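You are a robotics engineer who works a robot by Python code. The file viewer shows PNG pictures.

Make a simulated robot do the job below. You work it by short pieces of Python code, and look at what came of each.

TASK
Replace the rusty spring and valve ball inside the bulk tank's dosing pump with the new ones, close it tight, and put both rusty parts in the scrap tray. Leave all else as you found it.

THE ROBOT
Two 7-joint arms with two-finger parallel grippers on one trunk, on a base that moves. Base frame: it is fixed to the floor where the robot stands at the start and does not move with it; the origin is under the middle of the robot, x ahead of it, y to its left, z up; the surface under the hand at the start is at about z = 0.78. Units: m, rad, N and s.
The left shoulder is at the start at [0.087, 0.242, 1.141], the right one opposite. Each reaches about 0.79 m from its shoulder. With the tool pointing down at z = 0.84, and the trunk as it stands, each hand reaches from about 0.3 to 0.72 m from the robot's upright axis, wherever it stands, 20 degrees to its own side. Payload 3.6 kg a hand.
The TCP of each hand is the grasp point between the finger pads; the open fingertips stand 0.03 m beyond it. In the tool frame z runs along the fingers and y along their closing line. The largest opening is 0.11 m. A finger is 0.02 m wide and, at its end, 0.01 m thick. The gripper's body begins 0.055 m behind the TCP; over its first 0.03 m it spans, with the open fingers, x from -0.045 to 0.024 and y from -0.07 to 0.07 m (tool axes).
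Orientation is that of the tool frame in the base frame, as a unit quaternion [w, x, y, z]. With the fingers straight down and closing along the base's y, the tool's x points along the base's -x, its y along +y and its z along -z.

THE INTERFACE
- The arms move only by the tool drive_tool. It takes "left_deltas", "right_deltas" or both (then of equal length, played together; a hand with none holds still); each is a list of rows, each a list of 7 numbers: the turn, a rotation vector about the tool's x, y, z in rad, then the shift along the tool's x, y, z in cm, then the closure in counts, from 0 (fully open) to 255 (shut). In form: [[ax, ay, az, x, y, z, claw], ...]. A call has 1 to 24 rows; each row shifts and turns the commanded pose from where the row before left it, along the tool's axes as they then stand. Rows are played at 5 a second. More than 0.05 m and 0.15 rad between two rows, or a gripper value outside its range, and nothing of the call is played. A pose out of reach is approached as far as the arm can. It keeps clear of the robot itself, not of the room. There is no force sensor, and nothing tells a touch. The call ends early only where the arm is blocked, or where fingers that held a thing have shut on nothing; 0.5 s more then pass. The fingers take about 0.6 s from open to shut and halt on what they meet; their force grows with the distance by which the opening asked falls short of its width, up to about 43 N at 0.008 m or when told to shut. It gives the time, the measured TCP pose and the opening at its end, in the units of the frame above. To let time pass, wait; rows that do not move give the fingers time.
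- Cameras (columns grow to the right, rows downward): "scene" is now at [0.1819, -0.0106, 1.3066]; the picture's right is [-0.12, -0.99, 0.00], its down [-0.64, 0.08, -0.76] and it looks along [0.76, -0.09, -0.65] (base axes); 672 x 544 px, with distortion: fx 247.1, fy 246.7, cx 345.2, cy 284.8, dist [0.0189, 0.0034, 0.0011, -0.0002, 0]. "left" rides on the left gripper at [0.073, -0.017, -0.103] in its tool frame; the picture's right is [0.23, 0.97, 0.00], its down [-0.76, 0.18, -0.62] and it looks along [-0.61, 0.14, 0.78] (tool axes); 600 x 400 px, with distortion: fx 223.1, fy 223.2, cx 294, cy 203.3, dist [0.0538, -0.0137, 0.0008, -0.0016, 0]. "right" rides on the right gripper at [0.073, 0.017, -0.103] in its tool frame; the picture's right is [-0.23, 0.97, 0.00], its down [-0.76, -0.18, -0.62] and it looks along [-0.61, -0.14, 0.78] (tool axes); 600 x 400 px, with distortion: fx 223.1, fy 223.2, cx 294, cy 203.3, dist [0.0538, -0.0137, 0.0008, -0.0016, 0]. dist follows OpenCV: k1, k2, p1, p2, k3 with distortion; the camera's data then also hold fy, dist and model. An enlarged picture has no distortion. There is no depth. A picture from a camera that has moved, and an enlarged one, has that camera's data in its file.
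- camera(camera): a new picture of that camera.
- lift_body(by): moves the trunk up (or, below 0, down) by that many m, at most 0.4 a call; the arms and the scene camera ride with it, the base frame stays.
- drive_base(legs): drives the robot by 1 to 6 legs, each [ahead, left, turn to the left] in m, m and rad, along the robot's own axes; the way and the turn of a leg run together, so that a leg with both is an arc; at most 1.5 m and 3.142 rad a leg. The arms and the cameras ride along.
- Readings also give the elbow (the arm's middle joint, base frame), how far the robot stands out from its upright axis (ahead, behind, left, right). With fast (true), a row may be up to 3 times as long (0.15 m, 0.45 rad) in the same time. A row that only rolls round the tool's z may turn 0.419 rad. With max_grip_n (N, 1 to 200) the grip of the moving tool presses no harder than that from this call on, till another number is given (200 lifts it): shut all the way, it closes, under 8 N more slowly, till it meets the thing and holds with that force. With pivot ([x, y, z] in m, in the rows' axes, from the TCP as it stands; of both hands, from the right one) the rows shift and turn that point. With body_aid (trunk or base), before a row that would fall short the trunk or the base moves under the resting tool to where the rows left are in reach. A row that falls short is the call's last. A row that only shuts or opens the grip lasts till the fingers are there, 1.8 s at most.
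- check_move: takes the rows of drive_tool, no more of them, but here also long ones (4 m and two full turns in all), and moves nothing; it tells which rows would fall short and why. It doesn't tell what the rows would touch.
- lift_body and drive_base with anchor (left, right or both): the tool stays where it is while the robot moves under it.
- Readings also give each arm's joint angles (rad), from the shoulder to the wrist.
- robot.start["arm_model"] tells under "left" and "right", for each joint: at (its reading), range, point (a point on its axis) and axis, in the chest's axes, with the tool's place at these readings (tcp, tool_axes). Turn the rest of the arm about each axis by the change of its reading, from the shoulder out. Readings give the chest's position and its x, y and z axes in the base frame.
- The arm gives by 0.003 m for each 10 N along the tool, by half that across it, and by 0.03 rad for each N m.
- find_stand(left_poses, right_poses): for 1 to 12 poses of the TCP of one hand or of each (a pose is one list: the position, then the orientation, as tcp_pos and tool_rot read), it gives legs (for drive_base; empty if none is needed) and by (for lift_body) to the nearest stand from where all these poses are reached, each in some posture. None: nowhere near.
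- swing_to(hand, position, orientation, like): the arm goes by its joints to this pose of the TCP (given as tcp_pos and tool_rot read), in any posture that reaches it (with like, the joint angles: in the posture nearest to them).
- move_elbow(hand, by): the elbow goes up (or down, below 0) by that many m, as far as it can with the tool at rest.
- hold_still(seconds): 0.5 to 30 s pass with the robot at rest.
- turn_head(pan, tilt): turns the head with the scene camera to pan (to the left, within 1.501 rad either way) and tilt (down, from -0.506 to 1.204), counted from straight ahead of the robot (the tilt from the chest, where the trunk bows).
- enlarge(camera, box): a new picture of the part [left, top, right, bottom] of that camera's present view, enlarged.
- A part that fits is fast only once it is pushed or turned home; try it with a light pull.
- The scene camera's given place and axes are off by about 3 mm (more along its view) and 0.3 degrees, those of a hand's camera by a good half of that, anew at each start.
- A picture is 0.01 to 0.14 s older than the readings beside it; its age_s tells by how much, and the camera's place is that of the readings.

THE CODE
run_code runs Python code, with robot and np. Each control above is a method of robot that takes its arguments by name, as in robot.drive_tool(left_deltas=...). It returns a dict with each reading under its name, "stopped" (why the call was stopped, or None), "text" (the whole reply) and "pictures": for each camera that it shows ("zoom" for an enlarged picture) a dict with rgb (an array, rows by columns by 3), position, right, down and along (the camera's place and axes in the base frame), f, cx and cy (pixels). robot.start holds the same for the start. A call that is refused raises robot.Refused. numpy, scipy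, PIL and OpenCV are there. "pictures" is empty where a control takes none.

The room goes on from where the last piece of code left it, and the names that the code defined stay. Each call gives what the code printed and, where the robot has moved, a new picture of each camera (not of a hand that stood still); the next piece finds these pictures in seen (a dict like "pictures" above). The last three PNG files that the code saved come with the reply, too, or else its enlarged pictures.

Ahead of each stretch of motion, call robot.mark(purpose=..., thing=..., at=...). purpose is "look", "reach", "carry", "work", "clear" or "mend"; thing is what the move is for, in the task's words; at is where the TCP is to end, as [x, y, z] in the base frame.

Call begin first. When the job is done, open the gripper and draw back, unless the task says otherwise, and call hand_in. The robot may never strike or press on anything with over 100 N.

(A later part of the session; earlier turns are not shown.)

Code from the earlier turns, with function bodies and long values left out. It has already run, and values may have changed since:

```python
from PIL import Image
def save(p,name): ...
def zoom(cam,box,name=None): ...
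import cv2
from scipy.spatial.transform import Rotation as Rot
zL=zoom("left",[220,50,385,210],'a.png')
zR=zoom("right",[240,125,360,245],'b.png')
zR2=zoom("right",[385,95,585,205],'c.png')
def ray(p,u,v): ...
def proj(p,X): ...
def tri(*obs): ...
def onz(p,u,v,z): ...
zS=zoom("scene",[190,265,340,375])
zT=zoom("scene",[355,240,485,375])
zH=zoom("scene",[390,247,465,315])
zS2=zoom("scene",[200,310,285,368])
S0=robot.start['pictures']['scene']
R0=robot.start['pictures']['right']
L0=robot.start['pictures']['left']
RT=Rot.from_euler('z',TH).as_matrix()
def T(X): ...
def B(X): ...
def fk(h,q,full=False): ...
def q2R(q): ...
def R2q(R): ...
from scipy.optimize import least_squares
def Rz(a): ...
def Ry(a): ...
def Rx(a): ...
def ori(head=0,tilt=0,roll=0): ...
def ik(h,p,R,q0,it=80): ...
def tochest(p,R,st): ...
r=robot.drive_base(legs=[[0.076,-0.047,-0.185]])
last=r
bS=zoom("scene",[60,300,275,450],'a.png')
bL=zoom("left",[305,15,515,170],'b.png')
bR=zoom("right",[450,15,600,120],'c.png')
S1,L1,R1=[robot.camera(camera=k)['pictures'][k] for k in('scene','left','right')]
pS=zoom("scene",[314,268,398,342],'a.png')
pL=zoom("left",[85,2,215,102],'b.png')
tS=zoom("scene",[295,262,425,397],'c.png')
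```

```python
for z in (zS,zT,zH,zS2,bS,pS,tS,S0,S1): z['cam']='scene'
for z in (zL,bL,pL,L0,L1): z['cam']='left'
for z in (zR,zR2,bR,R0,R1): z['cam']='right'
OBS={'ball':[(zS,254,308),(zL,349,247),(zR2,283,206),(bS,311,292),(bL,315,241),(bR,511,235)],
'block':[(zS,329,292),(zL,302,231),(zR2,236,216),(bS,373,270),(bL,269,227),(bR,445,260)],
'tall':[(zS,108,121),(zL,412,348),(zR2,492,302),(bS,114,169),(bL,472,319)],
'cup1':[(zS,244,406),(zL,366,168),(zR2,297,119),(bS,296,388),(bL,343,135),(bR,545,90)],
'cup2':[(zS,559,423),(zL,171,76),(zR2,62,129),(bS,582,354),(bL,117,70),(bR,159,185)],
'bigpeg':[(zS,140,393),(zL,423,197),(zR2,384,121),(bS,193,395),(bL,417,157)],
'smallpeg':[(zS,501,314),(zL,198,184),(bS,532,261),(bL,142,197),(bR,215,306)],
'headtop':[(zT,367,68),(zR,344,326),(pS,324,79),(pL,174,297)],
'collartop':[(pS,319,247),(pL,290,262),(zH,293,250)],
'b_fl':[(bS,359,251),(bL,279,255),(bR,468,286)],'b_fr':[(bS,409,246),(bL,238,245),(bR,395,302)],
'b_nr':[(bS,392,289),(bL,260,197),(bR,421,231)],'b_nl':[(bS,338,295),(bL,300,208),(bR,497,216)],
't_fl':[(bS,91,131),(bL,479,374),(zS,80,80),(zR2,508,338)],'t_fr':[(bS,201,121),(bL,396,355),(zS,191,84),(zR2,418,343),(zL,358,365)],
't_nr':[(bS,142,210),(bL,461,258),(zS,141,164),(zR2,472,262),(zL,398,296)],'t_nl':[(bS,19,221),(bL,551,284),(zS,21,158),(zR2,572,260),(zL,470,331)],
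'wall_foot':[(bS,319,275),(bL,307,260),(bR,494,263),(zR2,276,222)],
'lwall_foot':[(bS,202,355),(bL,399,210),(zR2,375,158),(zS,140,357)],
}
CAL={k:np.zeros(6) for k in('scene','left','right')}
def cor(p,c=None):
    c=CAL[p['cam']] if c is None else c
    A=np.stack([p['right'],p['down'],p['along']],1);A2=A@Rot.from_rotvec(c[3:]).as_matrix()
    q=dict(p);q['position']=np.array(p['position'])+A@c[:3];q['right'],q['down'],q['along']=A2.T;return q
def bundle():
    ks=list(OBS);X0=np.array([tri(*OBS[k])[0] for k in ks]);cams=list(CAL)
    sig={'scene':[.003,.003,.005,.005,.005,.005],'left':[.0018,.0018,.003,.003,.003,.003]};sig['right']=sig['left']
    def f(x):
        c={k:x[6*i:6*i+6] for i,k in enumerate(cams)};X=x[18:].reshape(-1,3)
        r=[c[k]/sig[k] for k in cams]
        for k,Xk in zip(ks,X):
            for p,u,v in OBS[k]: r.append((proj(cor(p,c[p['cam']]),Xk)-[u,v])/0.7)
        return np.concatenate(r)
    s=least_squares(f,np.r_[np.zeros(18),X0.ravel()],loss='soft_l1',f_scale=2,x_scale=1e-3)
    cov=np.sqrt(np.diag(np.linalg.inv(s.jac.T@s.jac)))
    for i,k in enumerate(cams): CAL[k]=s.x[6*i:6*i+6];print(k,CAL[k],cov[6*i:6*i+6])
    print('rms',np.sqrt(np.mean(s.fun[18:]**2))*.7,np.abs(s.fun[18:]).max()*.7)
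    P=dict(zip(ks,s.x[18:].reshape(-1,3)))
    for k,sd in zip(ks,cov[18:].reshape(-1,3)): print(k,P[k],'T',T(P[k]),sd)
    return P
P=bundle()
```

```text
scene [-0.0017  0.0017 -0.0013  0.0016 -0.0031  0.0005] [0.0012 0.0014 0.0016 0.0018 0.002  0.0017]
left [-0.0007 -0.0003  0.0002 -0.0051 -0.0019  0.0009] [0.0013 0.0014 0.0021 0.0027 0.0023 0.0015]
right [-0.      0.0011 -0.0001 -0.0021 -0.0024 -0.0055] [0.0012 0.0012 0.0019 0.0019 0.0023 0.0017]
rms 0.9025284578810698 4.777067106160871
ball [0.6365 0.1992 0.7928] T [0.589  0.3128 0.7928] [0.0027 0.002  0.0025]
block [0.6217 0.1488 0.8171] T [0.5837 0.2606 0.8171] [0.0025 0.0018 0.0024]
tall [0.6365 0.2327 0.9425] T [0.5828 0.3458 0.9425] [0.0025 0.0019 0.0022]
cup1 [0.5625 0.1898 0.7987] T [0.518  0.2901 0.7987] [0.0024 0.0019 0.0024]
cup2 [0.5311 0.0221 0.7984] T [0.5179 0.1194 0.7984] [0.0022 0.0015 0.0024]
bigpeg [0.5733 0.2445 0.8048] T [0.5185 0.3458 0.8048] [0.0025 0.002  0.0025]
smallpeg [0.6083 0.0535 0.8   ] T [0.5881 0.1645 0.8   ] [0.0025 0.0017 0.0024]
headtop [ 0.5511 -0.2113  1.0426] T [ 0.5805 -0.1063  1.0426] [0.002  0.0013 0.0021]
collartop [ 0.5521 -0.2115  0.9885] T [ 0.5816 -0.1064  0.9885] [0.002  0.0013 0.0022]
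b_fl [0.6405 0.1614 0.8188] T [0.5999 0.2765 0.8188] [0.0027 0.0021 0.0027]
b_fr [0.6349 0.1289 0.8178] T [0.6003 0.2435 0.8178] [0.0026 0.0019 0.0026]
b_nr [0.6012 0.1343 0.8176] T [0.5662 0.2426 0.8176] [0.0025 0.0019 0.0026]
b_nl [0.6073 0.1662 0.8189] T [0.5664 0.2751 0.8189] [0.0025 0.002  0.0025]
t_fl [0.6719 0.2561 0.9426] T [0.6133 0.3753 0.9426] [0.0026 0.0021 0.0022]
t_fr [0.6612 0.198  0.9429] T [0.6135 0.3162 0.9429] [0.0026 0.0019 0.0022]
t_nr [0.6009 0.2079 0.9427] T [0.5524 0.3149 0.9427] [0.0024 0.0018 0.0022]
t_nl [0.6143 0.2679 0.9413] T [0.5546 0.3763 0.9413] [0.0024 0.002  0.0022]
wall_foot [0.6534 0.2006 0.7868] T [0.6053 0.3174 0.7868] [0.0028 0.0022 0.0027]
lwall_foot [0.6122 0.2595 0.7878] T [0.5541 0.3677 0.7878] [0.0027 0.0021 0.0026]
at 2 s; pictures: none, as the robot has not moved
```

```python
def circ(c,r,n=72,R=np.eye(3)):
    t=np.linspace(0,2*np.pi,n,endpoint=False)
    return np.array(c)+(R@np.stack([r*np.cos(t),r*np.sin(t),0*t])).T
def pj(p,XT): return proj(cor(p),(RT@np.atleast_2d(XT).T).T)
def oz(p,u,v,z): return T(onz(cor(p),u,v,z))
def trT(*o):
    X,e=tri(*[(cor(p),u,v) for p,u,v in o]);return T(X),e
def overlay(p,sets,name,col=(255,255,0)):
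    im=p['rgb'].copy()
    for s in sets:
        for u,v in np.atleast_2d(pj(p,s)):
            if abs(u)<3000 and abs(v)<3000: cv2.circle(im,(int(round(u)),int(round(v))),1,col,-1)
    Image.fromarray(im).save(name)
def zoom(cam,box,name=None):
    p=robot.enlarge(camera=cam,box=[int(b) for b in box])['pictures']['zoom'];p['cam']=cam
    if name: save(p,name)
    return p
def pic(cam):
    p=robot.camera(camera=cam)['pictures'][cam];p['cam']=cam;return p
def look(cam,XT,half=50,name=None):
    p=pic(cam);u,v=pj(p,XT);H,W=p['rgb'].shape[:2];hv=half*H/W
    u=np.clip(u,half,W-half);v=np.clip(v,hv,H-hv)
    return zoom(cam,[u-half,v-hv,u+half,v+hv],name)
AX=np.array([0.581,-0.1064])
def ax(z,r): return circ([*AX,z],r)
sets=[ax(1.0426,.014),ax(1.040,.0168),ax(1.027,.0168),ax(1.012,.0103),ax(.9885,.006),ax(.9865,.0213),ax(.947,.027),ax(.921,.027)]
overlay(pS,sets,'a.png');overlay(pL,sets,'b.png')
print('spout tip',trT((pS,356,266),(pL,169,45),(zH,364,250)),'root',trT((pS,336,152),(pL,180,217)))
print('tray',[oz(tS,*uv,.80) for uv in[(349,47),(476,40),(526,146),(380,160)]])
print('tank',[oz(tS,*uv,.912) for uv in[(148,195),(433,170),(492,355),(158,392)]])
# motion helpers (poses in the table frame)
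def meas(r,h): return T(r[h+'_tcp_pos']),RT.T@q2R(r[h+'_tool_rot'])
CMD={h:list(meas(last,h))+[0] for h in('left','right')}
def claw(w): return float(np.clip(255*(1-w/0.11),0,255))
def path(h,wps):
    "wps: (pos,R,opening,step[,angstep]); None keeps the value"
    p,R,c=CMD[h];out=[]
    for wp in wps:
        p2=p if wp[0] is None else np.array(wp[0],float);R2=R if wp[1] is None else wp[1]
        c2=c if wp[2] is None else claw(wp[2]);st=wp[3] if len(wp)>3 else .04;an=wp[4] if len(wp)>4 else .14
        rv=Rot.from_matrix(R.T@R2).as_rotvec()
        n=max(1,int(np.ceil(max(np.linalg.norm(p2-p)/st,np.linalg.norm(rv)/an)-1e-6)))
        for i in range(1,n+1): out.append((p+(p2-p)*i/n,R@Rot.from_rotvec(rv*i/n).as_matrix(),c+(c2-c)*i/n))
        p,R,c=p2,R2,c2
    return out
def rows(start,seq):
    p,R,_=start;o=[]
    for p2,R2,c in seq:
        o.append([*map(float,Rot.from_matrix(R.T@R2).as_rotvec()),*map(float,100*R.T@(p2-p)),int(round(c))]);p,R=p2,R2
    return o
def report(r,hs):
    for h in hs:
        p,R=meas(r,h)
        print(h,'t',r['time'],'pos',p,'err mm',np.round(1000*(p-CMD[h][0]),1),'rot err',np.round(Rot.from_matrix(R@CMD[h][1].T).as_rotvec(),3),'w',r[h+'_gripper_width'],'q',np.round(r[h+'_joint angles'],2))
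def play(**seqs):
    global last
    n=max(len(s) for s in seqs.values())
    seqs={h:s+[s[-1]]*(n-len(s)) for h,s in seqs.items()}
    k=int(np.ceil(n/24));m=int(np.ceil(n/k))
    for i in range(0,n,m):
        r=robot.drive_tool(**{h+'_deltas':rows(CMD[h],s[i:i+m]) for h,s in seqs.items()},**OPT);last=r
        for h,s in seqs.items(): CMD[h]=list(s[i:i+m][-1])
        if r['stopped']:
            print('STOPPED',r['stopped'],r['text']);report(r,seqs);OPT.clear();raise RuntimeError('stopped')
    OPT.clear();report(r,seqs);return r
OPT={}
def go(grip=None,**w):
    if grip: OPT['max_grip_n']=grip
    return play(**{h:path(h,x) for h,x in w.items()})
def chk(h,wps):
    seq=path(h,[(w[0],w[1],w[2],10,3.2) for w in wps])
    print(robot.check_move(**{h+'_deltas':rows(CMD[h],seq)})['text'])
def mark(purpose,thing,XT): robot.mark(purpose=purpose,thing=thing,at=[float(x) for x in B(XT)])
print(CMD, last['left_tool_rot'],last['left_tcp_pos'])
chk('left',[([*AX,1.10],ori(0),.06),([*AX,1.048],None,None),([*AX,1.10],None,None),([.57,.1645,1.05],None,None),([.588,.1645,.825],None,None)])
```

```text
spout tip (array([ 0.5342, -0.1062,  1.0271]), array([0.0004, 0.0006, 0.0003])) root (array([ 0.5656, -0.107 ,  1.0332]), array([0., 0.]))
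tray [array([ 0.9   , -0.1917,  0.8   ]), array([ 0.8957, -0.2985,  0.8   ]), array([ 0.766 , -0.2992,  0.8   ]), array([ 0.7654, -0.1896,  0.8   ])]
tank [array([ 0.6428, -0.0279,  0.912 ]), array([ 0.6416, -0.1864,  0.912 ]), array([ 0.519 , -0.1837,  0.912 ]), array([ 0.5192, -0.0288,  0.912 ])]
{'left': [array([0.5749, 0.0551, 1.1776]), array([[-1.    ,  0.0032,  0.0002],
       [ 0.0032,  1.    , -0.002 ],
       [-0.0002, -0.002 , -1.    ]]), 0], 'right': [array([ 0.4368, -0.241 ,  1.2116]), array([[-1.    ,  0.0054, -0.002 ],
       [ 0.0054,  1.    , -0.0002],
       [ 0.002 , -0.0002, -1.    ]]), 0]} [0.0, 0.094, 0.996, -0.001] [0.5752, -0.0516, 1.1776]
every row is in reach
at 2 s; pictures: scene, a.png, b.png
```

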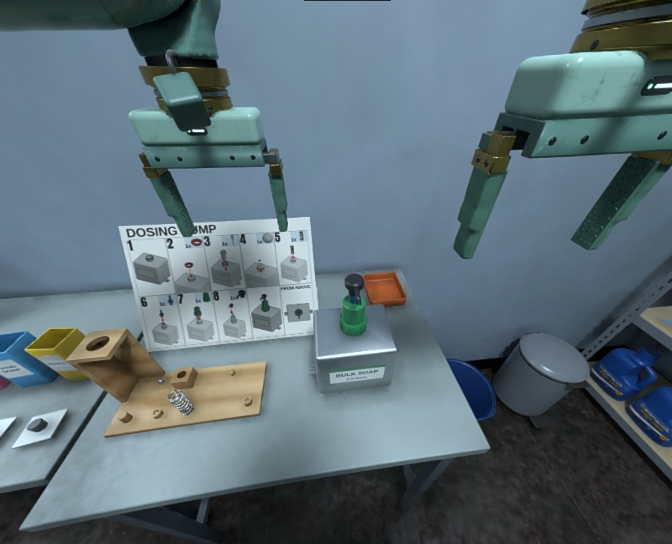

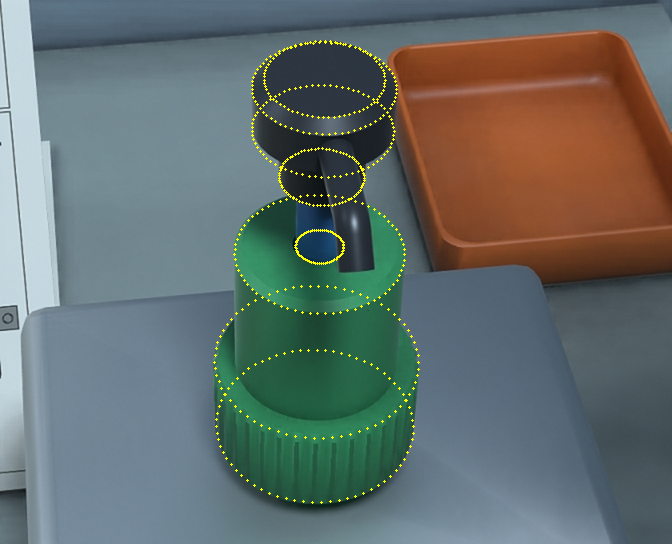

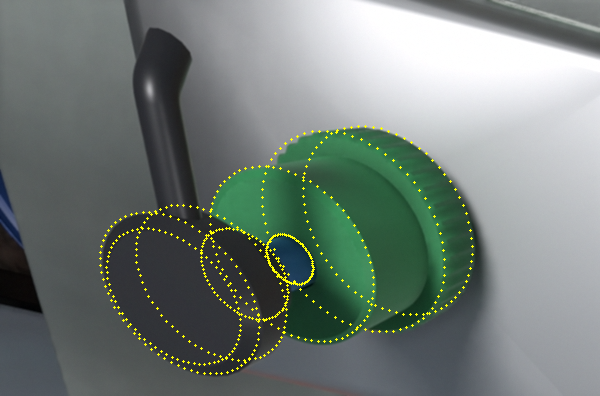

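```python
mark("reach","pump head",[*AX,1.048])
go(left=[([AX[0],AX[1]+.015,1.105],ori(0),.06,.04),([*AX,1.085],None,None,.02)])
h1=look('left',[*AX,1.03],110,'a.png');h2=look('scene',[*AX,1.04],55,'b.png')
overlay(h1,sets,'c.png')
```

```text
left t 3.9 pos [ 0.5805 -0.1072  1.0844] err mm [-0.5 -0.8 -0.6] rot err [ 0.    -0.002 -0.003] w 0.0601 q [ 2.19 -0.06 -1.74  1.18  2.65 -1.9   1.81]
at 4 s; pictures: scene, left, a.png, b.png, c.png
```

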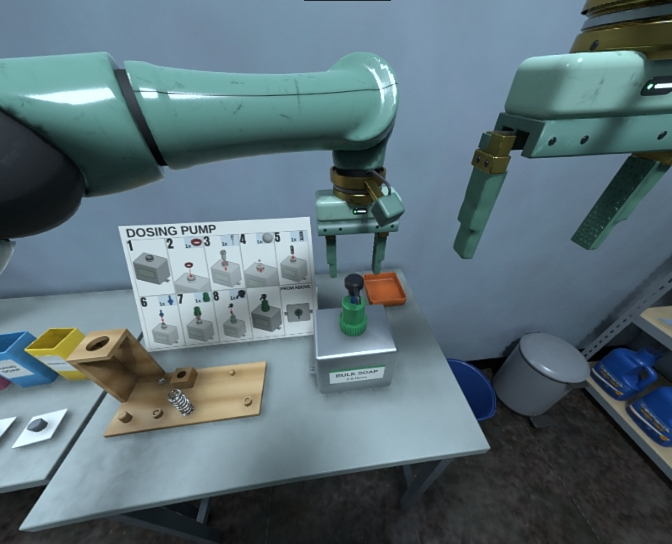

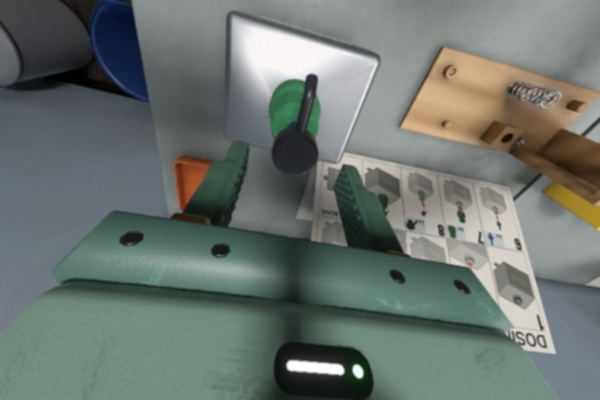

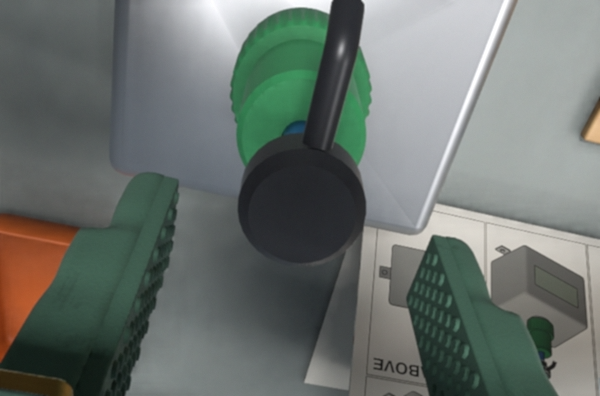

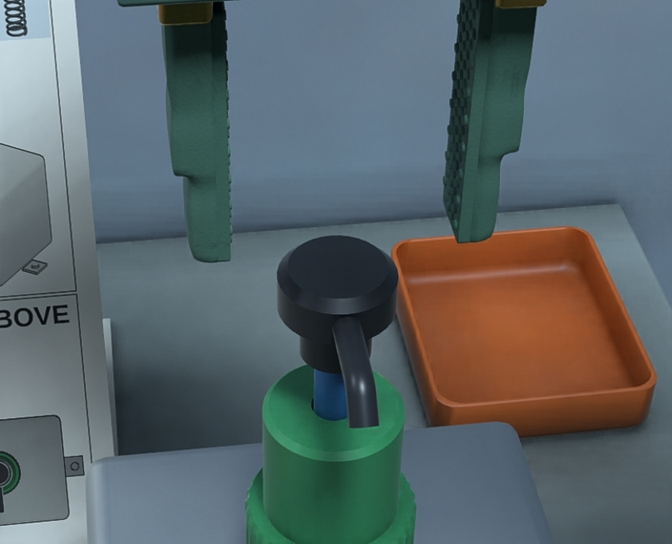

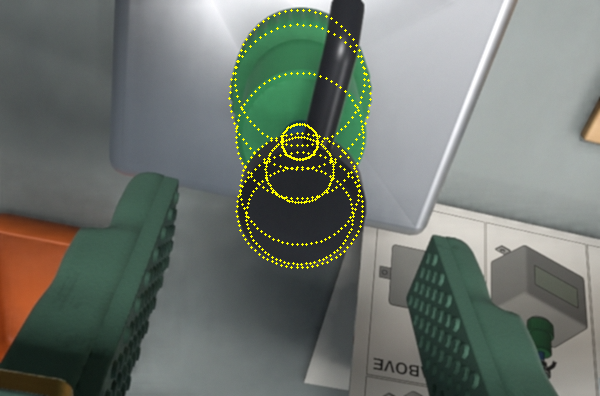

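```python
def fingers(h,w=None,hw=.01,pose=None):
    p,R=pose or meas(last,h);w=last[h+'_gripper_width'] if w is None else w;o=[]
    for s in(-1,1):
        for x in(-hw,hw): o+=[[x,s*w/2,z] for z in np.linspace(-.03,.03,25)]
        o+=[[x,s*w/2,.03] for x in np.linspace(-hw,hw,11)]
    return p+(R@np.array(o).T).T
f1=look('left',[*AX,1.055],70);overlay(f1,[fingers('left')],'a.png');overlay(h2,[fingers('left')],'b.png')
print(trT((h1,302,209),(h2,337,266),(pL,174,297)))
def camtool(p,h,r=None):
    r=r or last;R=q2R(r[h+'_tool_rot']);return R.T@(p['position']-np.array(r[h+'_tcp_pos'])),R.T@np.stack([p['right'],p['down'],p['along']],1)
print(camtool(h1,'left'));print(camtool(L0,'left',robot.start));print(camtool(R0,'right',robot.start))
print(last['left_tool_rot'],last['left_tcp_pos'],h1['position'])
```

```text
(array([ 0.5795, -0.1061,  1.0432]), array([0.0014, 0.0006, 0.0009]))
(array([ 0.0728, -0.0152, -0.1041]), array([[ 0.2253, -0.7626, -0.6063],
       [ 0.9744,  0.1759,  0.1407],
       [-0.0007, -0.6226,  0.7826]]))
(array([ 0.0721, -0.0153, -0.1032]), array([[ 0.227 , -0.7622, -0.6062],
       [ 0.9739,  0.1772,  0.1417],
       [-0.0005, -0.6226,  0.7826]]))
(array([ 0.0717,  0.0174, -0.1036]), array([[-0.2267, -0.7627, -0.6057],
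       [ 0.974 , -0.1775, -0.141 ],
       [ 0.    , -0.6219,  0.7831]]))
[0.001, 0.094, 0.996, 0.0] [0.5509, -0.2122, 1.0844] [ 0.4763 -0.2135  1.1884]
at 4 s; pictures: a.png, b.png
```

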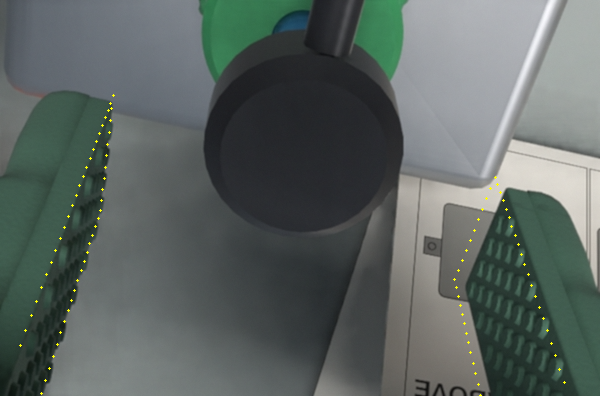

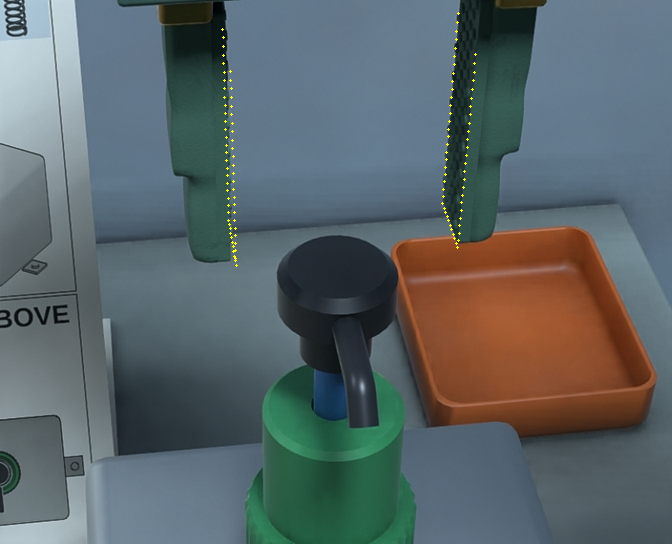

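```python
AX=np.array([0.5807,-0.1064])
go(left=[([*AX,1.048],None,.05,.02),(None,None,0)])
h3=look('left',[*AX,1.03],80,'a.png');h4=look('scene',[*AX,1.02],55,'b.png')
HEADGRIP=dict(cmd=CMD['left'][0].copy(),meas=meas(last,'left'))
```

```text
left t 5.6 pos [ 0.5789 -0.1038  1.0474] err mm [-1.8  2.6 -0.6] rot err [ 0.     0.    -0.003] w 0.0324 q [ 2.12 -0.04 -1.76  1.25  2.55 -1.82  1.81]
at 6 s; pictures: scene, left, a.png, b.png
```

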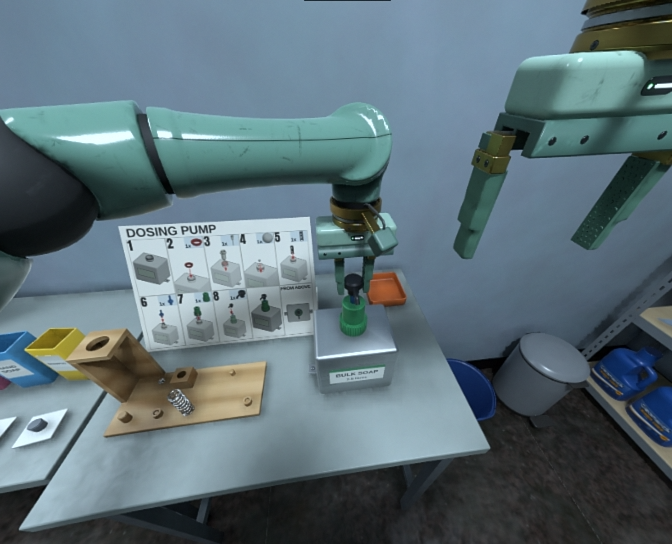

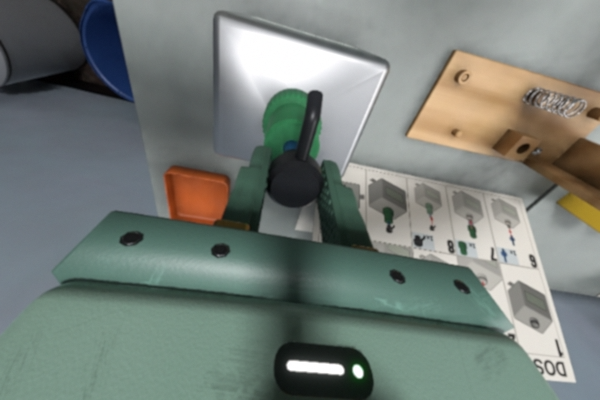

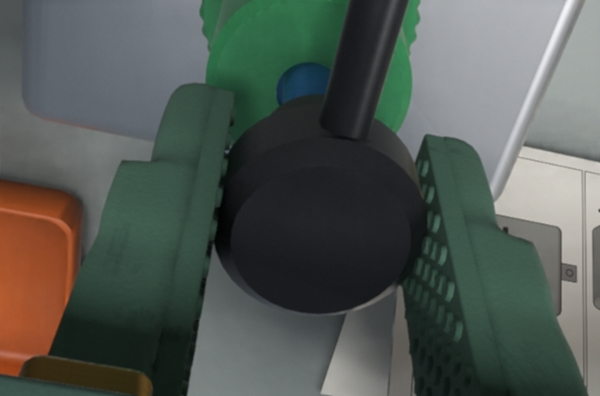

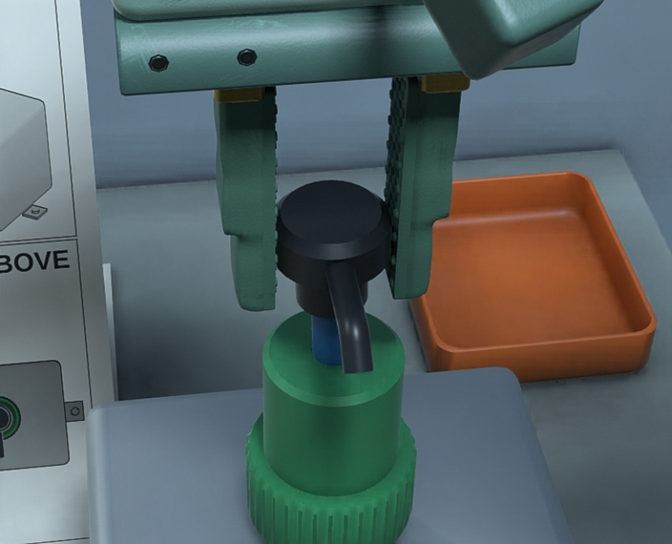

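```python
print(last['chest position'],h4['position'],camtool(h3,'left')[0])
mark("work","pump head",[*AX,1.085])
go(left=[([AX[0]+.0005,AX[1]-.001,1.052],None,None,.004),([AX[0]+.0005,AX[1]-.001,1.085],None,None,.009)])
h5=look('left',[*AX,1.05],80,'a.png');h6=look('scene',[*AX,1.03],55,'b.png')
print(last['chest position'],h6['position'],camtool(h5,'left')[0])
```

```text
[0.1376, -0.0671, 1.1455] [ 0.2465 -0.0994  1.3066] [ 0.0723 -0.0161 -0.1031]
left t 7.2 pos [ 0.5792 -0.1063  1.0838] err mm [-2.   1.1 -1.2] rot err [ 0.     0.    -0.003] w 0.0324 q [ 2.18 -0.06 -1.74  1.18  2.64 -1.9   1.81]
[0.1374, -0.067, 1.1455] [ 0.2463 -0.0993  1.3067] [ 0.0709 -0.0161 -0.1035]
at 7 s; pictures: scene, left, a.png, b.png
```

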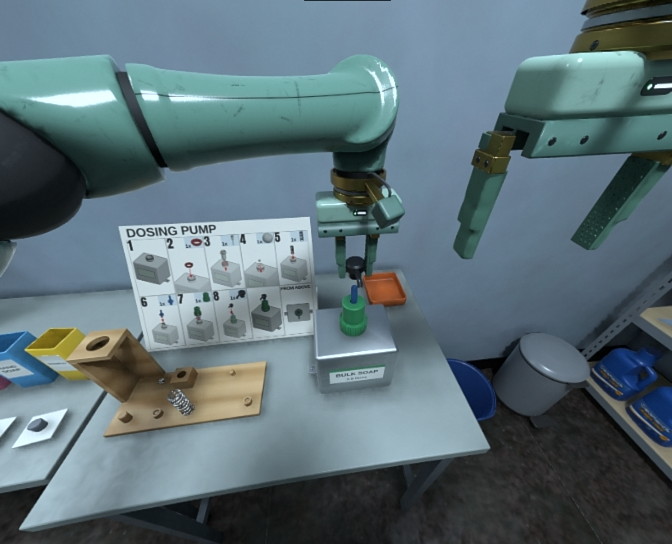

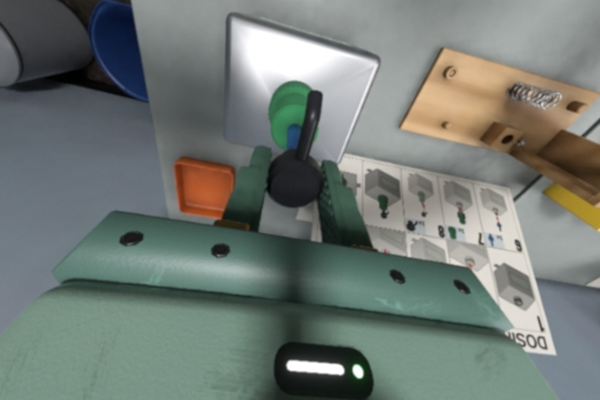

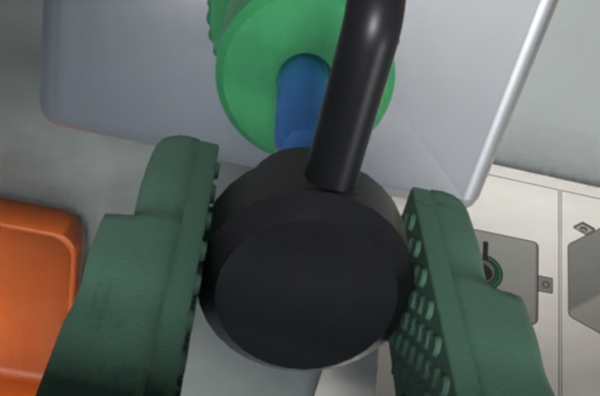

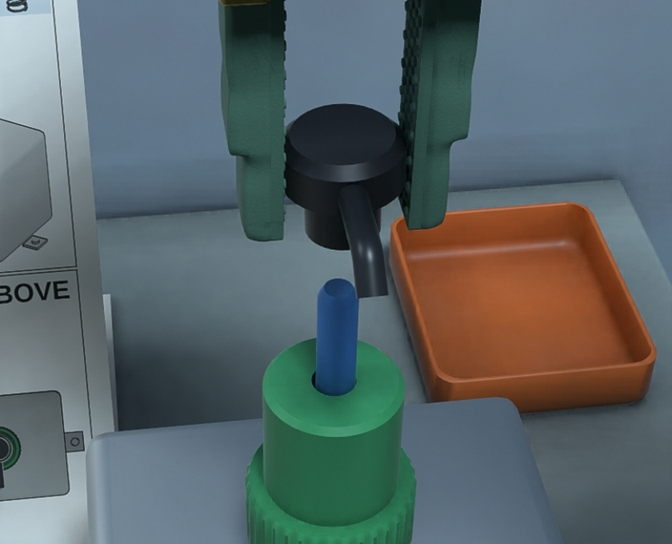

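```python
from scipy.interpolate import BSpline
def curve(h,pts,R2=None,w=None,v=.04,n=None,rspan=(0,1),wspan=(0,1),rf=None,start=None,ease=(1,1),amax=.14):
    "smooth B-spline from the commanded pose along control points; rf(s) may give the orientation"
    p,R,c=start or CMD[h];cp_=np.array([p]+[np.array(x,float) for x in pts]);k=min(2,len(cp_)-1)
    t=np.r_[[0]*k,np.linspace(0,1,len(cp_)-k+1),[1]*k];X=BSpline(t,cp_,k)(np.linspace(0,1,400))
    L=np.r_[0,np.cumsum(np.linalg.norm(np.diff(X,axis=0),axis=1))]+np.linspace(0,1e-9,400)
    c2=c if w is None else claw(w)
    if rf is None:
        rv=Rot.from_matrix(R.T@(R if R2 is None else R2)).as_rotvec();rf=lambda s:R@Rot.from_rotvec(rv*s).as_matrix()
    sp=lambda s,a:float(np.clip((s-a[0])/(a[1]-a[0]),0,1))
    for m in range(n or 1,200):
        i=np.arange(m)+.5;vel=np.minimum(1,np.minimum(i/2+.1 if ease[0] else 9,(m-i)/2.5+.1 if ease[1] else 9))*np.ones(m)
        S=np.cumsum(vel)/vel.sum()
        seq=[(np.array([np.interp(s*L[-1],L,X[:,j]) for j in range(3)]),rf(sp(s,rspan)),c+(c2-c)*sp(s,wspan)) for s in S]
        rr=np.array(rows((p,R,c),seq))
        if np.linalg.norm(rr[:,:3],axis=1).max()<=amax and np.linalg.norm(rr[:,3:6],axis=1).max()<=v*100: return seq
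def chkseq(h,seq):
    k=int(np.ceil(len(seq)/24));s=seq[::-1][::k][::-1]
    t=robot.check_move(**{h+'_deltas':rows(CMD[h],s)})['text'];print(h,len(seq),t);return t.startswith('every')
print('stem top',trT((h6,338,286),(h5,300,140)))
PEG=np.array([.588,.164])
sl=curve('left',[[.584,.03,1.08],[*PEG,.97],[*PEG,.848]])
R_=CMD['right'][1]
sr=curve('right',[[.53,-.16,1.15]],ori(0,0,105),n=len(sl))
print(len(sl),len(sr))
if chkseq('left',sl) and chkseq('right',sr):
    mark("carry","pump head",[*PEG,.824])
    play(left=sl,right=sr)
    g1=look('left',[*PEG,.81],80,'a.png');g2=look('scene',[*PEG,.81],45,'b.png')
```

```text
stem top (array([ 0.58  , -0.1067,  1.0273]), array([0.0001, 0.0001]))
13 15
left 13 every row is in reach
right 15 right hand would fall short: row 12, 13, 14, 15 (row 12: the arm would meet the other arm; short by 0.01 m and 0.14 rad; the last pose is in reach with the trunk moved by -0.05 m; with body_aid the robot looks for a place from which the rows are in reach)
at 7 s; pictures: scene
```

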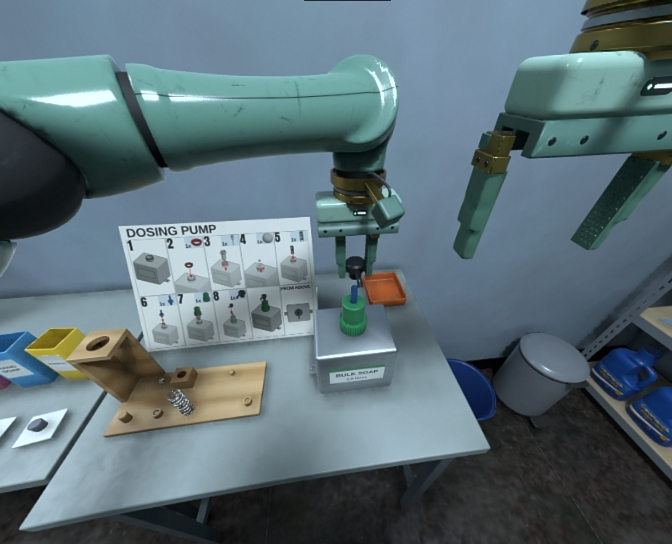

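```python
def chk2(**seqs):
    n=max(len(s) for s in seqs.values());k=int(np.ceil(n/24))
    t=robot.check_move(**{h+'_deltas':rows(CMD[h],(s+[s[-1]]*(n-len(s)))[::-1][::k][::-1]) for h,s in seqs.items()})['text'];print(n,t);return t.startswith('every')
def run(grip=None,**seqs):
    assert chk2(**seqs)
    if grip: OPT['max_grip_n']=grip
    return play(**seqs)
sl=curve('left',[[.584,.03,1.08],[*PEG,.97],[*PEG,.848]],n=15)
mark("carry","pump head",[*PEG,.824])
run(left=sl,right=sr)
g1=look('left',[*PEG,.81],80,'a.png');g2=look('scene',[*PEG,.81],45,'b.png')
```

```text
15 every row is in reach
left t 10.7 pos [0.5884 0.1657 0.8479] err mm [ 0.4  1.7 -0.1] rot err [ 0.     0.    -0.003] w 0.0324 q [ 1.71  0.73 -1.84  1.73  1.93 -1.53  1.47]
right t 10.7 pos [ 0.5305 -0.1615  1.1488] err mm [ 0.5 -1.5 -1.2] rot err [-0.003  0.    -0.002] w 0.1101 q [ 2.09  0.52 -1.36  1.74 -2.13  2.42 -0.93]
at 11 s; pictures: scene, right, left, a.png, b.png
```

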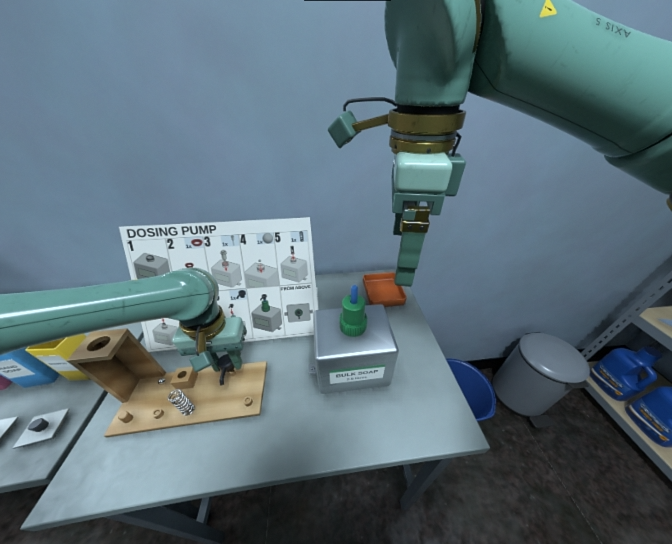

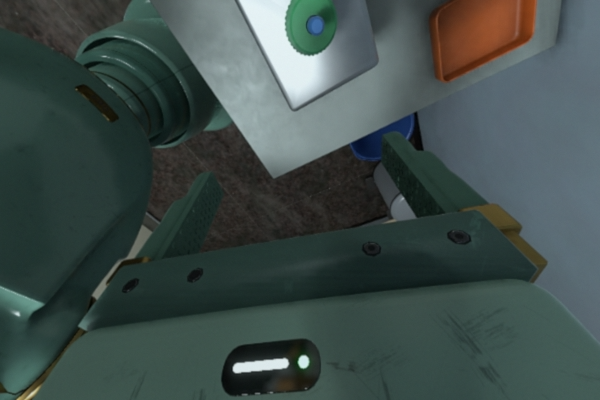

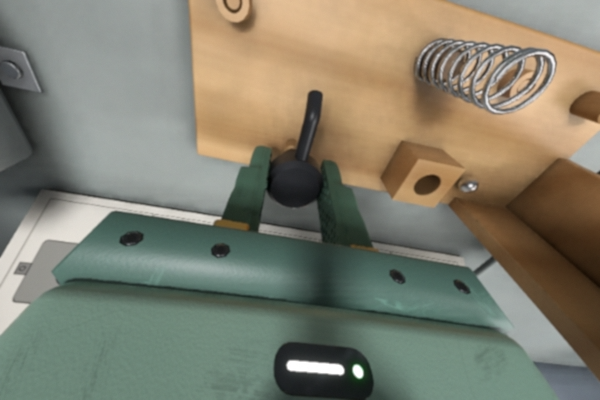

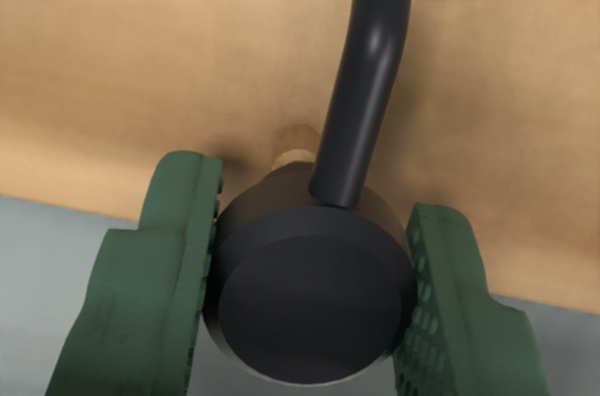

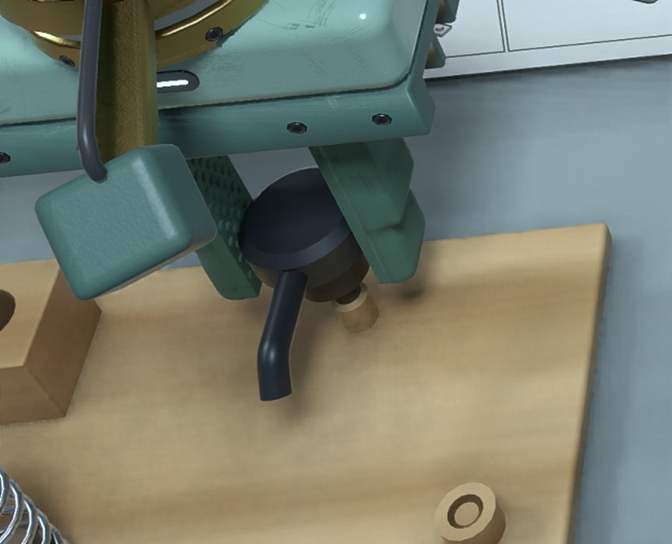

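```python
g3=look('left',[.587,.29,.80],65,'a.png');g4=look('left',[.518,.236,.83],85,'b.png');g5=look('right',[*AX,1.0],55,'c.png')
g6=look('left',[.518,.1194,.798],55);g7=look('scene',[.56,.28,.81],55);g8=look('right',[.82,-.245,.79],70)
```

```text
at 11 s; pictures: a.png, b.png, c.png
```

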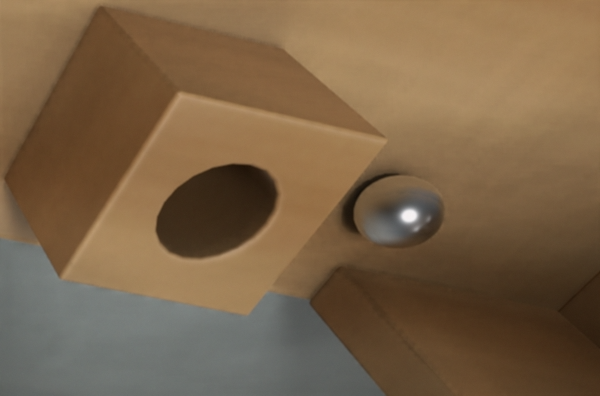

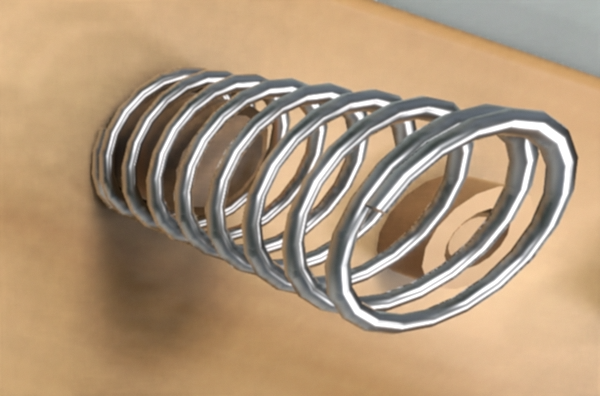

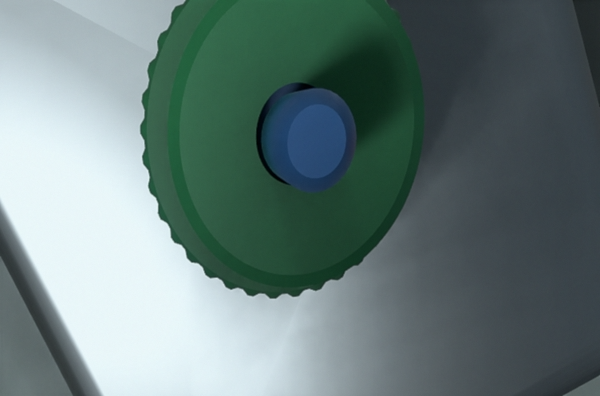

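```python
save(g6,'a.png');save(g7,'b.png');save(g8,'c.png')
```

```text
at 11 s; pictures: a.png, b.png, c.png
```

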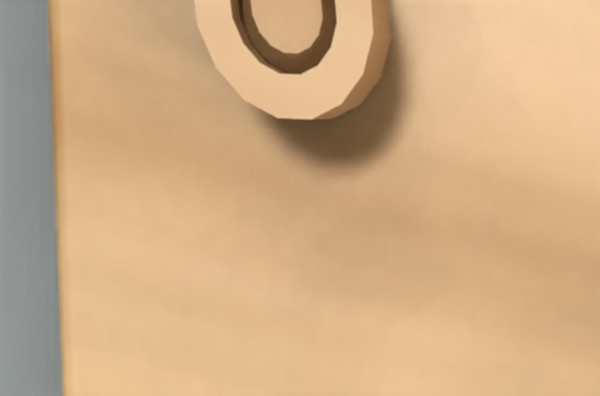

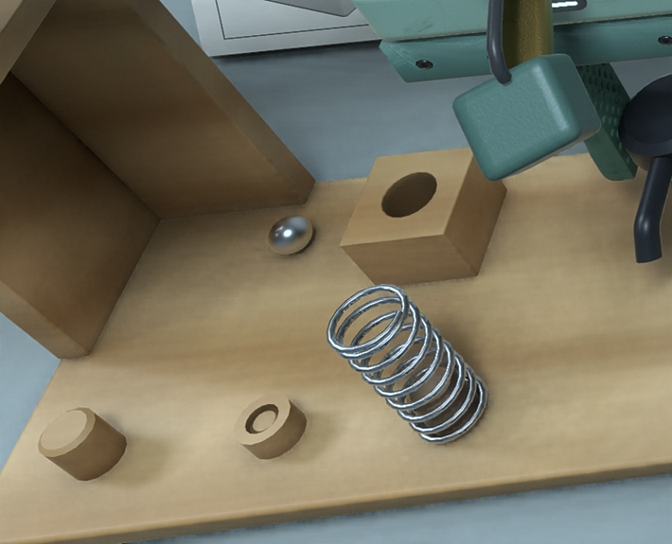

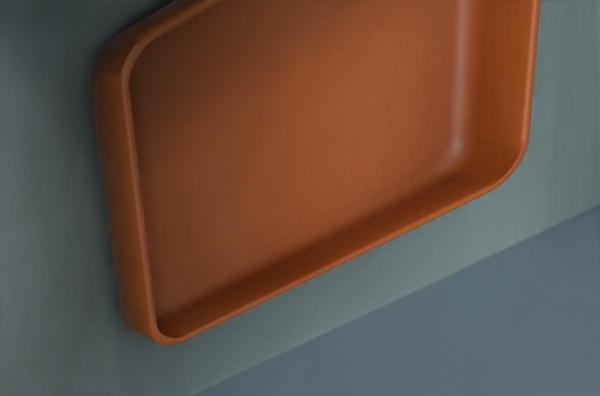

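```python
def add(p,**k):
    for n,uv in k.items(): OBS.setdefault(n,[]).append((p,*uv))
add(g3,ball=(399,211),block=(217,211),b_nr=(180,91),b_nl=(387,140),b_fl=(248,315),b_fr=(60,278),wall_foot=(340,266),wall_corner=(558,311))
add(g7,ball=(290,235),block=(409,194),b_fl=(378,157),b_fr=(471,148),b_nr=(438,235),b_nl=(340,246),cup1=(262,418),bigpeg=(65,430),wall_foot=(308,203),lwall_foot=(88,356),wall_corner=(160,219))
add(g5,stem=(317,140),collartop=(296,134));add(h6,stem=(338,286),collartop=(334,379));add(h1,headtop=(302,209));add(h2,headtop=(337,266));add(g2,cup2=(465,511),smallpeg=(350,297))
POSE={}
def key(p): return (p['cam'],)+tuple(np.round(p['position'],4))
def cor(p,c=None):
    c=CAL[p['cam']]+POSE.get(key(p),0) if c is None else c
    A=np.stack([p['right'],p['down'],p['along']],1);A2=A@Rot.from_rotvec(c[3:]).as_matrix()
    q=dict(p);q['position']=np.array(p['position'])+A@c[:3];q['right'],q['down'],q['along']=A2.T;return q
def bundle(show=True):
    ks=list(OBS);X0=np.array([tri(*OBS[k])[0] for k in ks]);cams=list(CAL)
    ps=sorted({key(p) for k in ks for p,_,_ in OBS[k]});n0=18+6*len(ps)
    sig={'scene':[.003,.003,.005,.005,.005,.005],'left':[.0018,.0018,.003,.003,.003,.003]};sig['right']=sig['left']
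    def f(x):
        c={k:x[6*i:6*i+6] for i,k in enumerate(cams)};X=x[n0:].reshape(-1,3);d=dict(zip(ps,x[18:n0].reshape(-1,6)))
        r=[c[k]/sig[k] for k in cams]+[d[k]/([.0004]*3+[.0008]*3) for k in ps]
        cs={}
        for k,Xk in zip(ks,X):
            for p,u,v in OBS[k]:
                if id(p) not in cs: cs[id(p)]=cor(p,c[p['cam']]+d[key(p)])
                r.append((proj(cs[id(p)],Xk)-[u,v])/1.0)
        return np.concatenate(r)
    s=least_squares(f,np.r_[np.zeros(n0),X0.ravel()],loss='soft_l1',f_scale=2,x_scale=1e-3)
    cov=np.sqrt(np.diag(np.linalg.inv(s.jac.T@s.jac)))
    for i,k in enumerate(cams): CAL[k]=s.x[6*i:6*i+6];print(k,CAL[k],cov[6*i:6*i+6])
    POSE.update(zip(ps,s.x[18:n0].reshape(-1,6)))
    print('rms',np.sqrt(np.mean(s.fun[n0:]**2)),np.abs(s.fun[n0:]).max(),'pose max',np.abs(s.x[18:n0].reshape(-1,6)).max(0))
    P={k:T(x) for k,x in zip(ks,s.x[n0:].reshape(-1,3))}
    if show:
        for k,sd in zip(ks,cov[n0:].reshape(-1,3)): print(k,P[k],sd)
    return P
P=bundle()
CAMOFF={'left':np.array([.073,-.017,-.103]),'right':np.array([.073,.017,-.103])}
def tcpc(p):
    h=p['cam'];R=q2R(last[h+'_tool_rot']);return T(p['position']-R@CAMOFF[h])
print('tcp by cam',tcpc(g1),tcpc(g5))
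ht,e=trT((g1,310,310),(g2,292,207));print('head top',ht,e)
pg=P['smallpeg']
ss=[circ(pg,.0045,30),circ([*pg[:2],.788],.0045,30),circ(ht,.014),circ(ht-[0,0,.0306],.0103)]
overlay(g1,ss,'a.png');overlay(g2,ss,'b.png')
```

```text
scene [ 0.      0.0025 -0.0004  0.0026 -0.0042  0.0028] [0.001  0.0015 0.0015 0.0022 0.0022 0.0016]
left [-0.0009 -0.0001 -0.0002 -0.0018 -0.0049  0.0014] [0.0007 0.0011 0.0015 0.0017 0.0019 0.0017]
right [-0.0006  0.0014  0.0008  0.0026 -0.0019 -0.0015] [0.0008 0.0012 0.0015 0.0021 0.0021 0.0017]
rms 0.9096133387338955 3.921522525978503 pose max [0.0004 0.0006 0.0005 0.0006 0.0006 0.0005]
ball [0.5862 0.3087 0.7975] [0.0012 0.0013 0.002 ]
block [0.5812 0.2569 0.8215] [0.0011 0.0012 0.002 ]
tall [0.5812 0.342  0.9453] [0.0013 0.0014 0.002 ]
cup1 [0.5163 0.2862 0.8037] [0.0011 0.0013 0.002 ]
cup2 [0.516  0.1172 0.8028] [0.0009 0.001  0.002 ]
bigpeg [0.5169 0.3416 0.8103] [0.0013 0.0014 0.0022]
smallpeg [0.5856 0.1618 0.8039] [0.001 0.001 0.002]
headtop [ 0.5787 -0.1071  1.0433] [0.0008 0.0006 0.0018]
collartop [ 0.5797 -0.1071  0.9897] [0.0008 0.0005 0.0018]
b_fl [0.5974 0.2725 0.8227] [0.0013 0.0013 0.0021]
b_fr [0.5986 0.2411 0.8204] [0.0013 0.0012 0.0021]
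b_nr [0.565  0.2415 0.8199] [0.0011 0.0012 0.0022]
b_nl [0.5645 0.2728 0.8222] [0.0011 0.0013 0.002 ]
t_fl [0.6115 0.3713 0.9453] [0.0015 0.0015 0.0021]
t_fr [0.6114 0.3125 0.9459] [0.0014 0.0013 0.002 ]
t_nr [0.551  0.3113 0.9453] [0.0012 0.0012 0.0019]
t_nl [0.5532 0.3723 0.9441] [0.0013 0.0014 0.002 ]
wall_foot [0.602  0.3117 0.7924] [0.0014 0.0015 0.0022]
lwall_foot [0.5523 0.3631 0.792 ] [0.0015 0.0016 0.0024]
wall_corner [0.6032 0.3632 0.7908] [0.0013 0.0015 0.0021]
stem [ 0.58   -0.1077  1.0261] [0.0008 0.0006 0.0019]
tcp by cam [0.5889 0.1658 0.8485] [ 0.531  -0.1617  1.1495]
head top [0.5855 0.1641 0.8499] [0.0007 0.0007]
at 11 s; pictures: a.png, b.png
```

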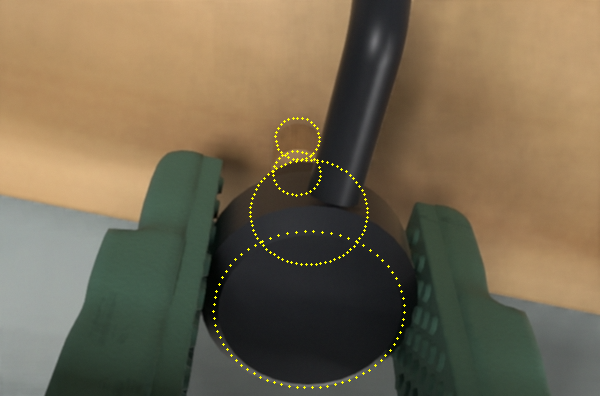

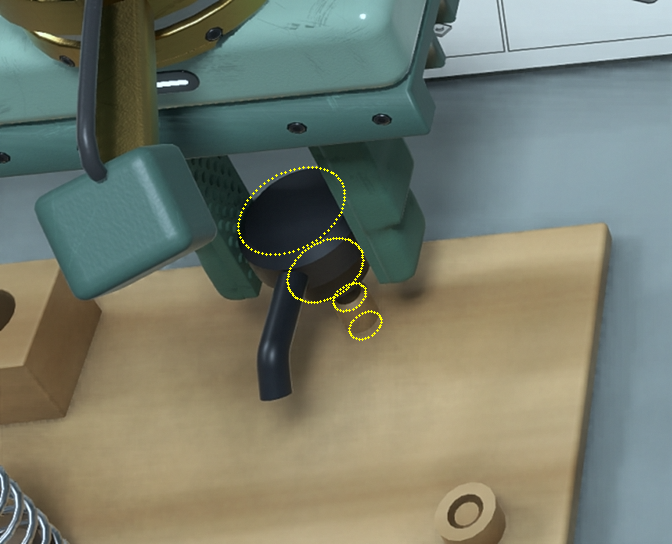

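```python
go(left=[([PEG[0]-.0028,PEG[1]-.003,.839],None,None,.005)])
g1=look('left',[*PEG,.81],60);g2=look('scene',[*PEG,.81],35)
print(tcpc(g1))
ht=tcpc(g1)+[-.0003,-.001,-.004]
ss=[circ(pg,.0045,20),circ([*pg[:2],.792],.0045,20),circ(ht,.0137,36),circ(ht-[0,0,.0306],.0103,30)]
overlay(g1,ss,'a.png');overlay(g2,ss,'b.png')
```

```text
left t 11.6 pos [0.5845 0.1631 0.8394] err mm [-0.7  2.1  0.4] rot err [ 0.     0.    -0.003] w 0.0324 q [ 1.69  0.72 -1.84  1.73  1.91 -1.51  1.48]
[0.5856 0.1637 0.8397]
at 12 s; pictures: scene, left, a.png, b.png
```

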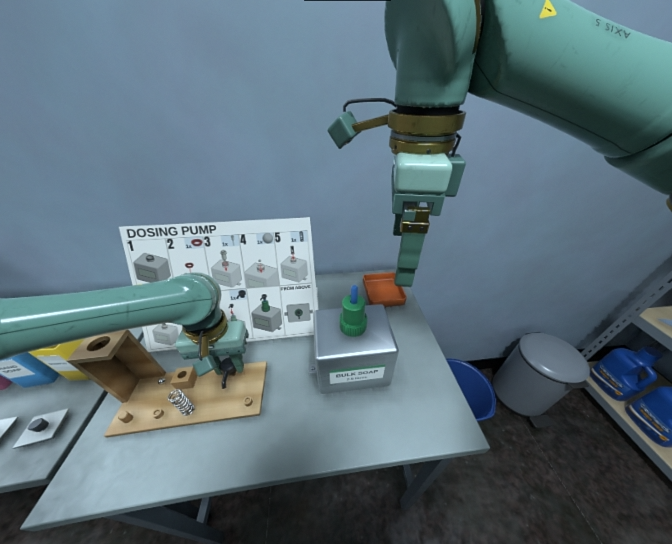

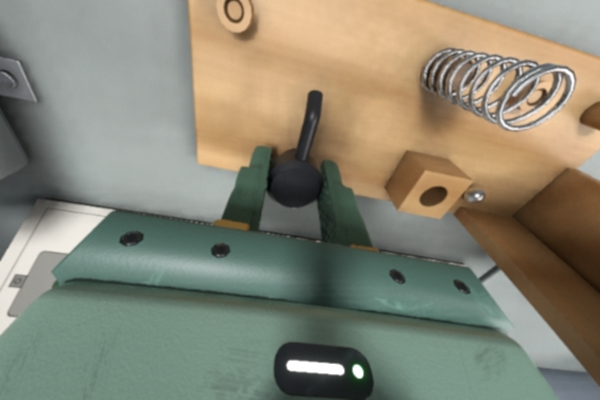

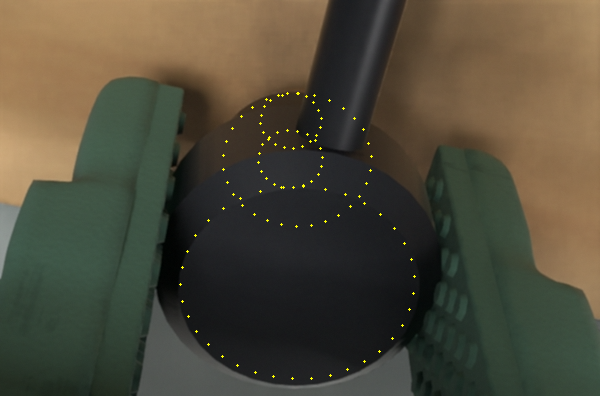

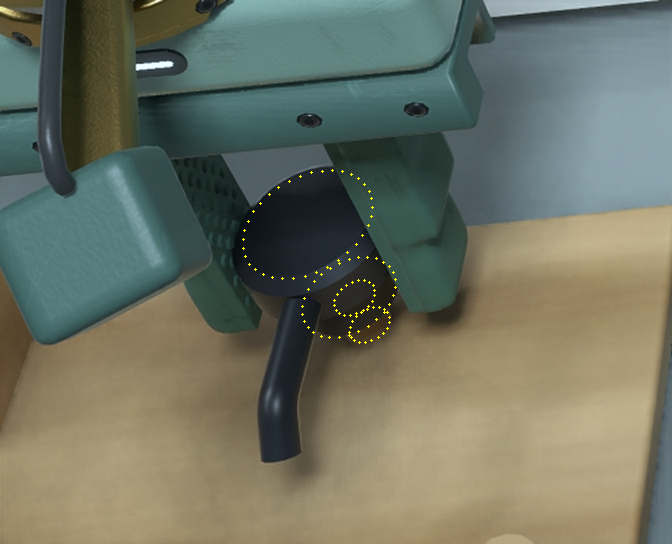

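```python
HP=np.array([PEG[0]-.003,PEG[1]-.004,.8265])
go(left=[([HP[0],HP[1],.8365],None,None,.005),(HP,None,None,.005)])
g1=look('left',[*PEG,.81],60);g2=look('scene',[*PEG,.81],35)
print(tcpc(g1))
ht=tcpc(g1)+[-.0003,-.001,-.004]
ss=[circ(ht,.0137,36),circ(ht-[0,0,.0306],.0103,30)]
overlay(g1,ss,'a.png');overlay(g2,ss,'b.png')
```

```text
left t 12.7 pos [0.5846 0.1626 0.8265] err mm [-0.4  2.6  0. ] rot err [ 0.006 -0.003 -0.003] w 0.0324 q [ 1.67  0.71 -1.84  1.71  1.87 -1.49  1.47]
[0.5867 0.1647 0.8271]
at 13 s; pictures: scene, left, a.png, b.png
```

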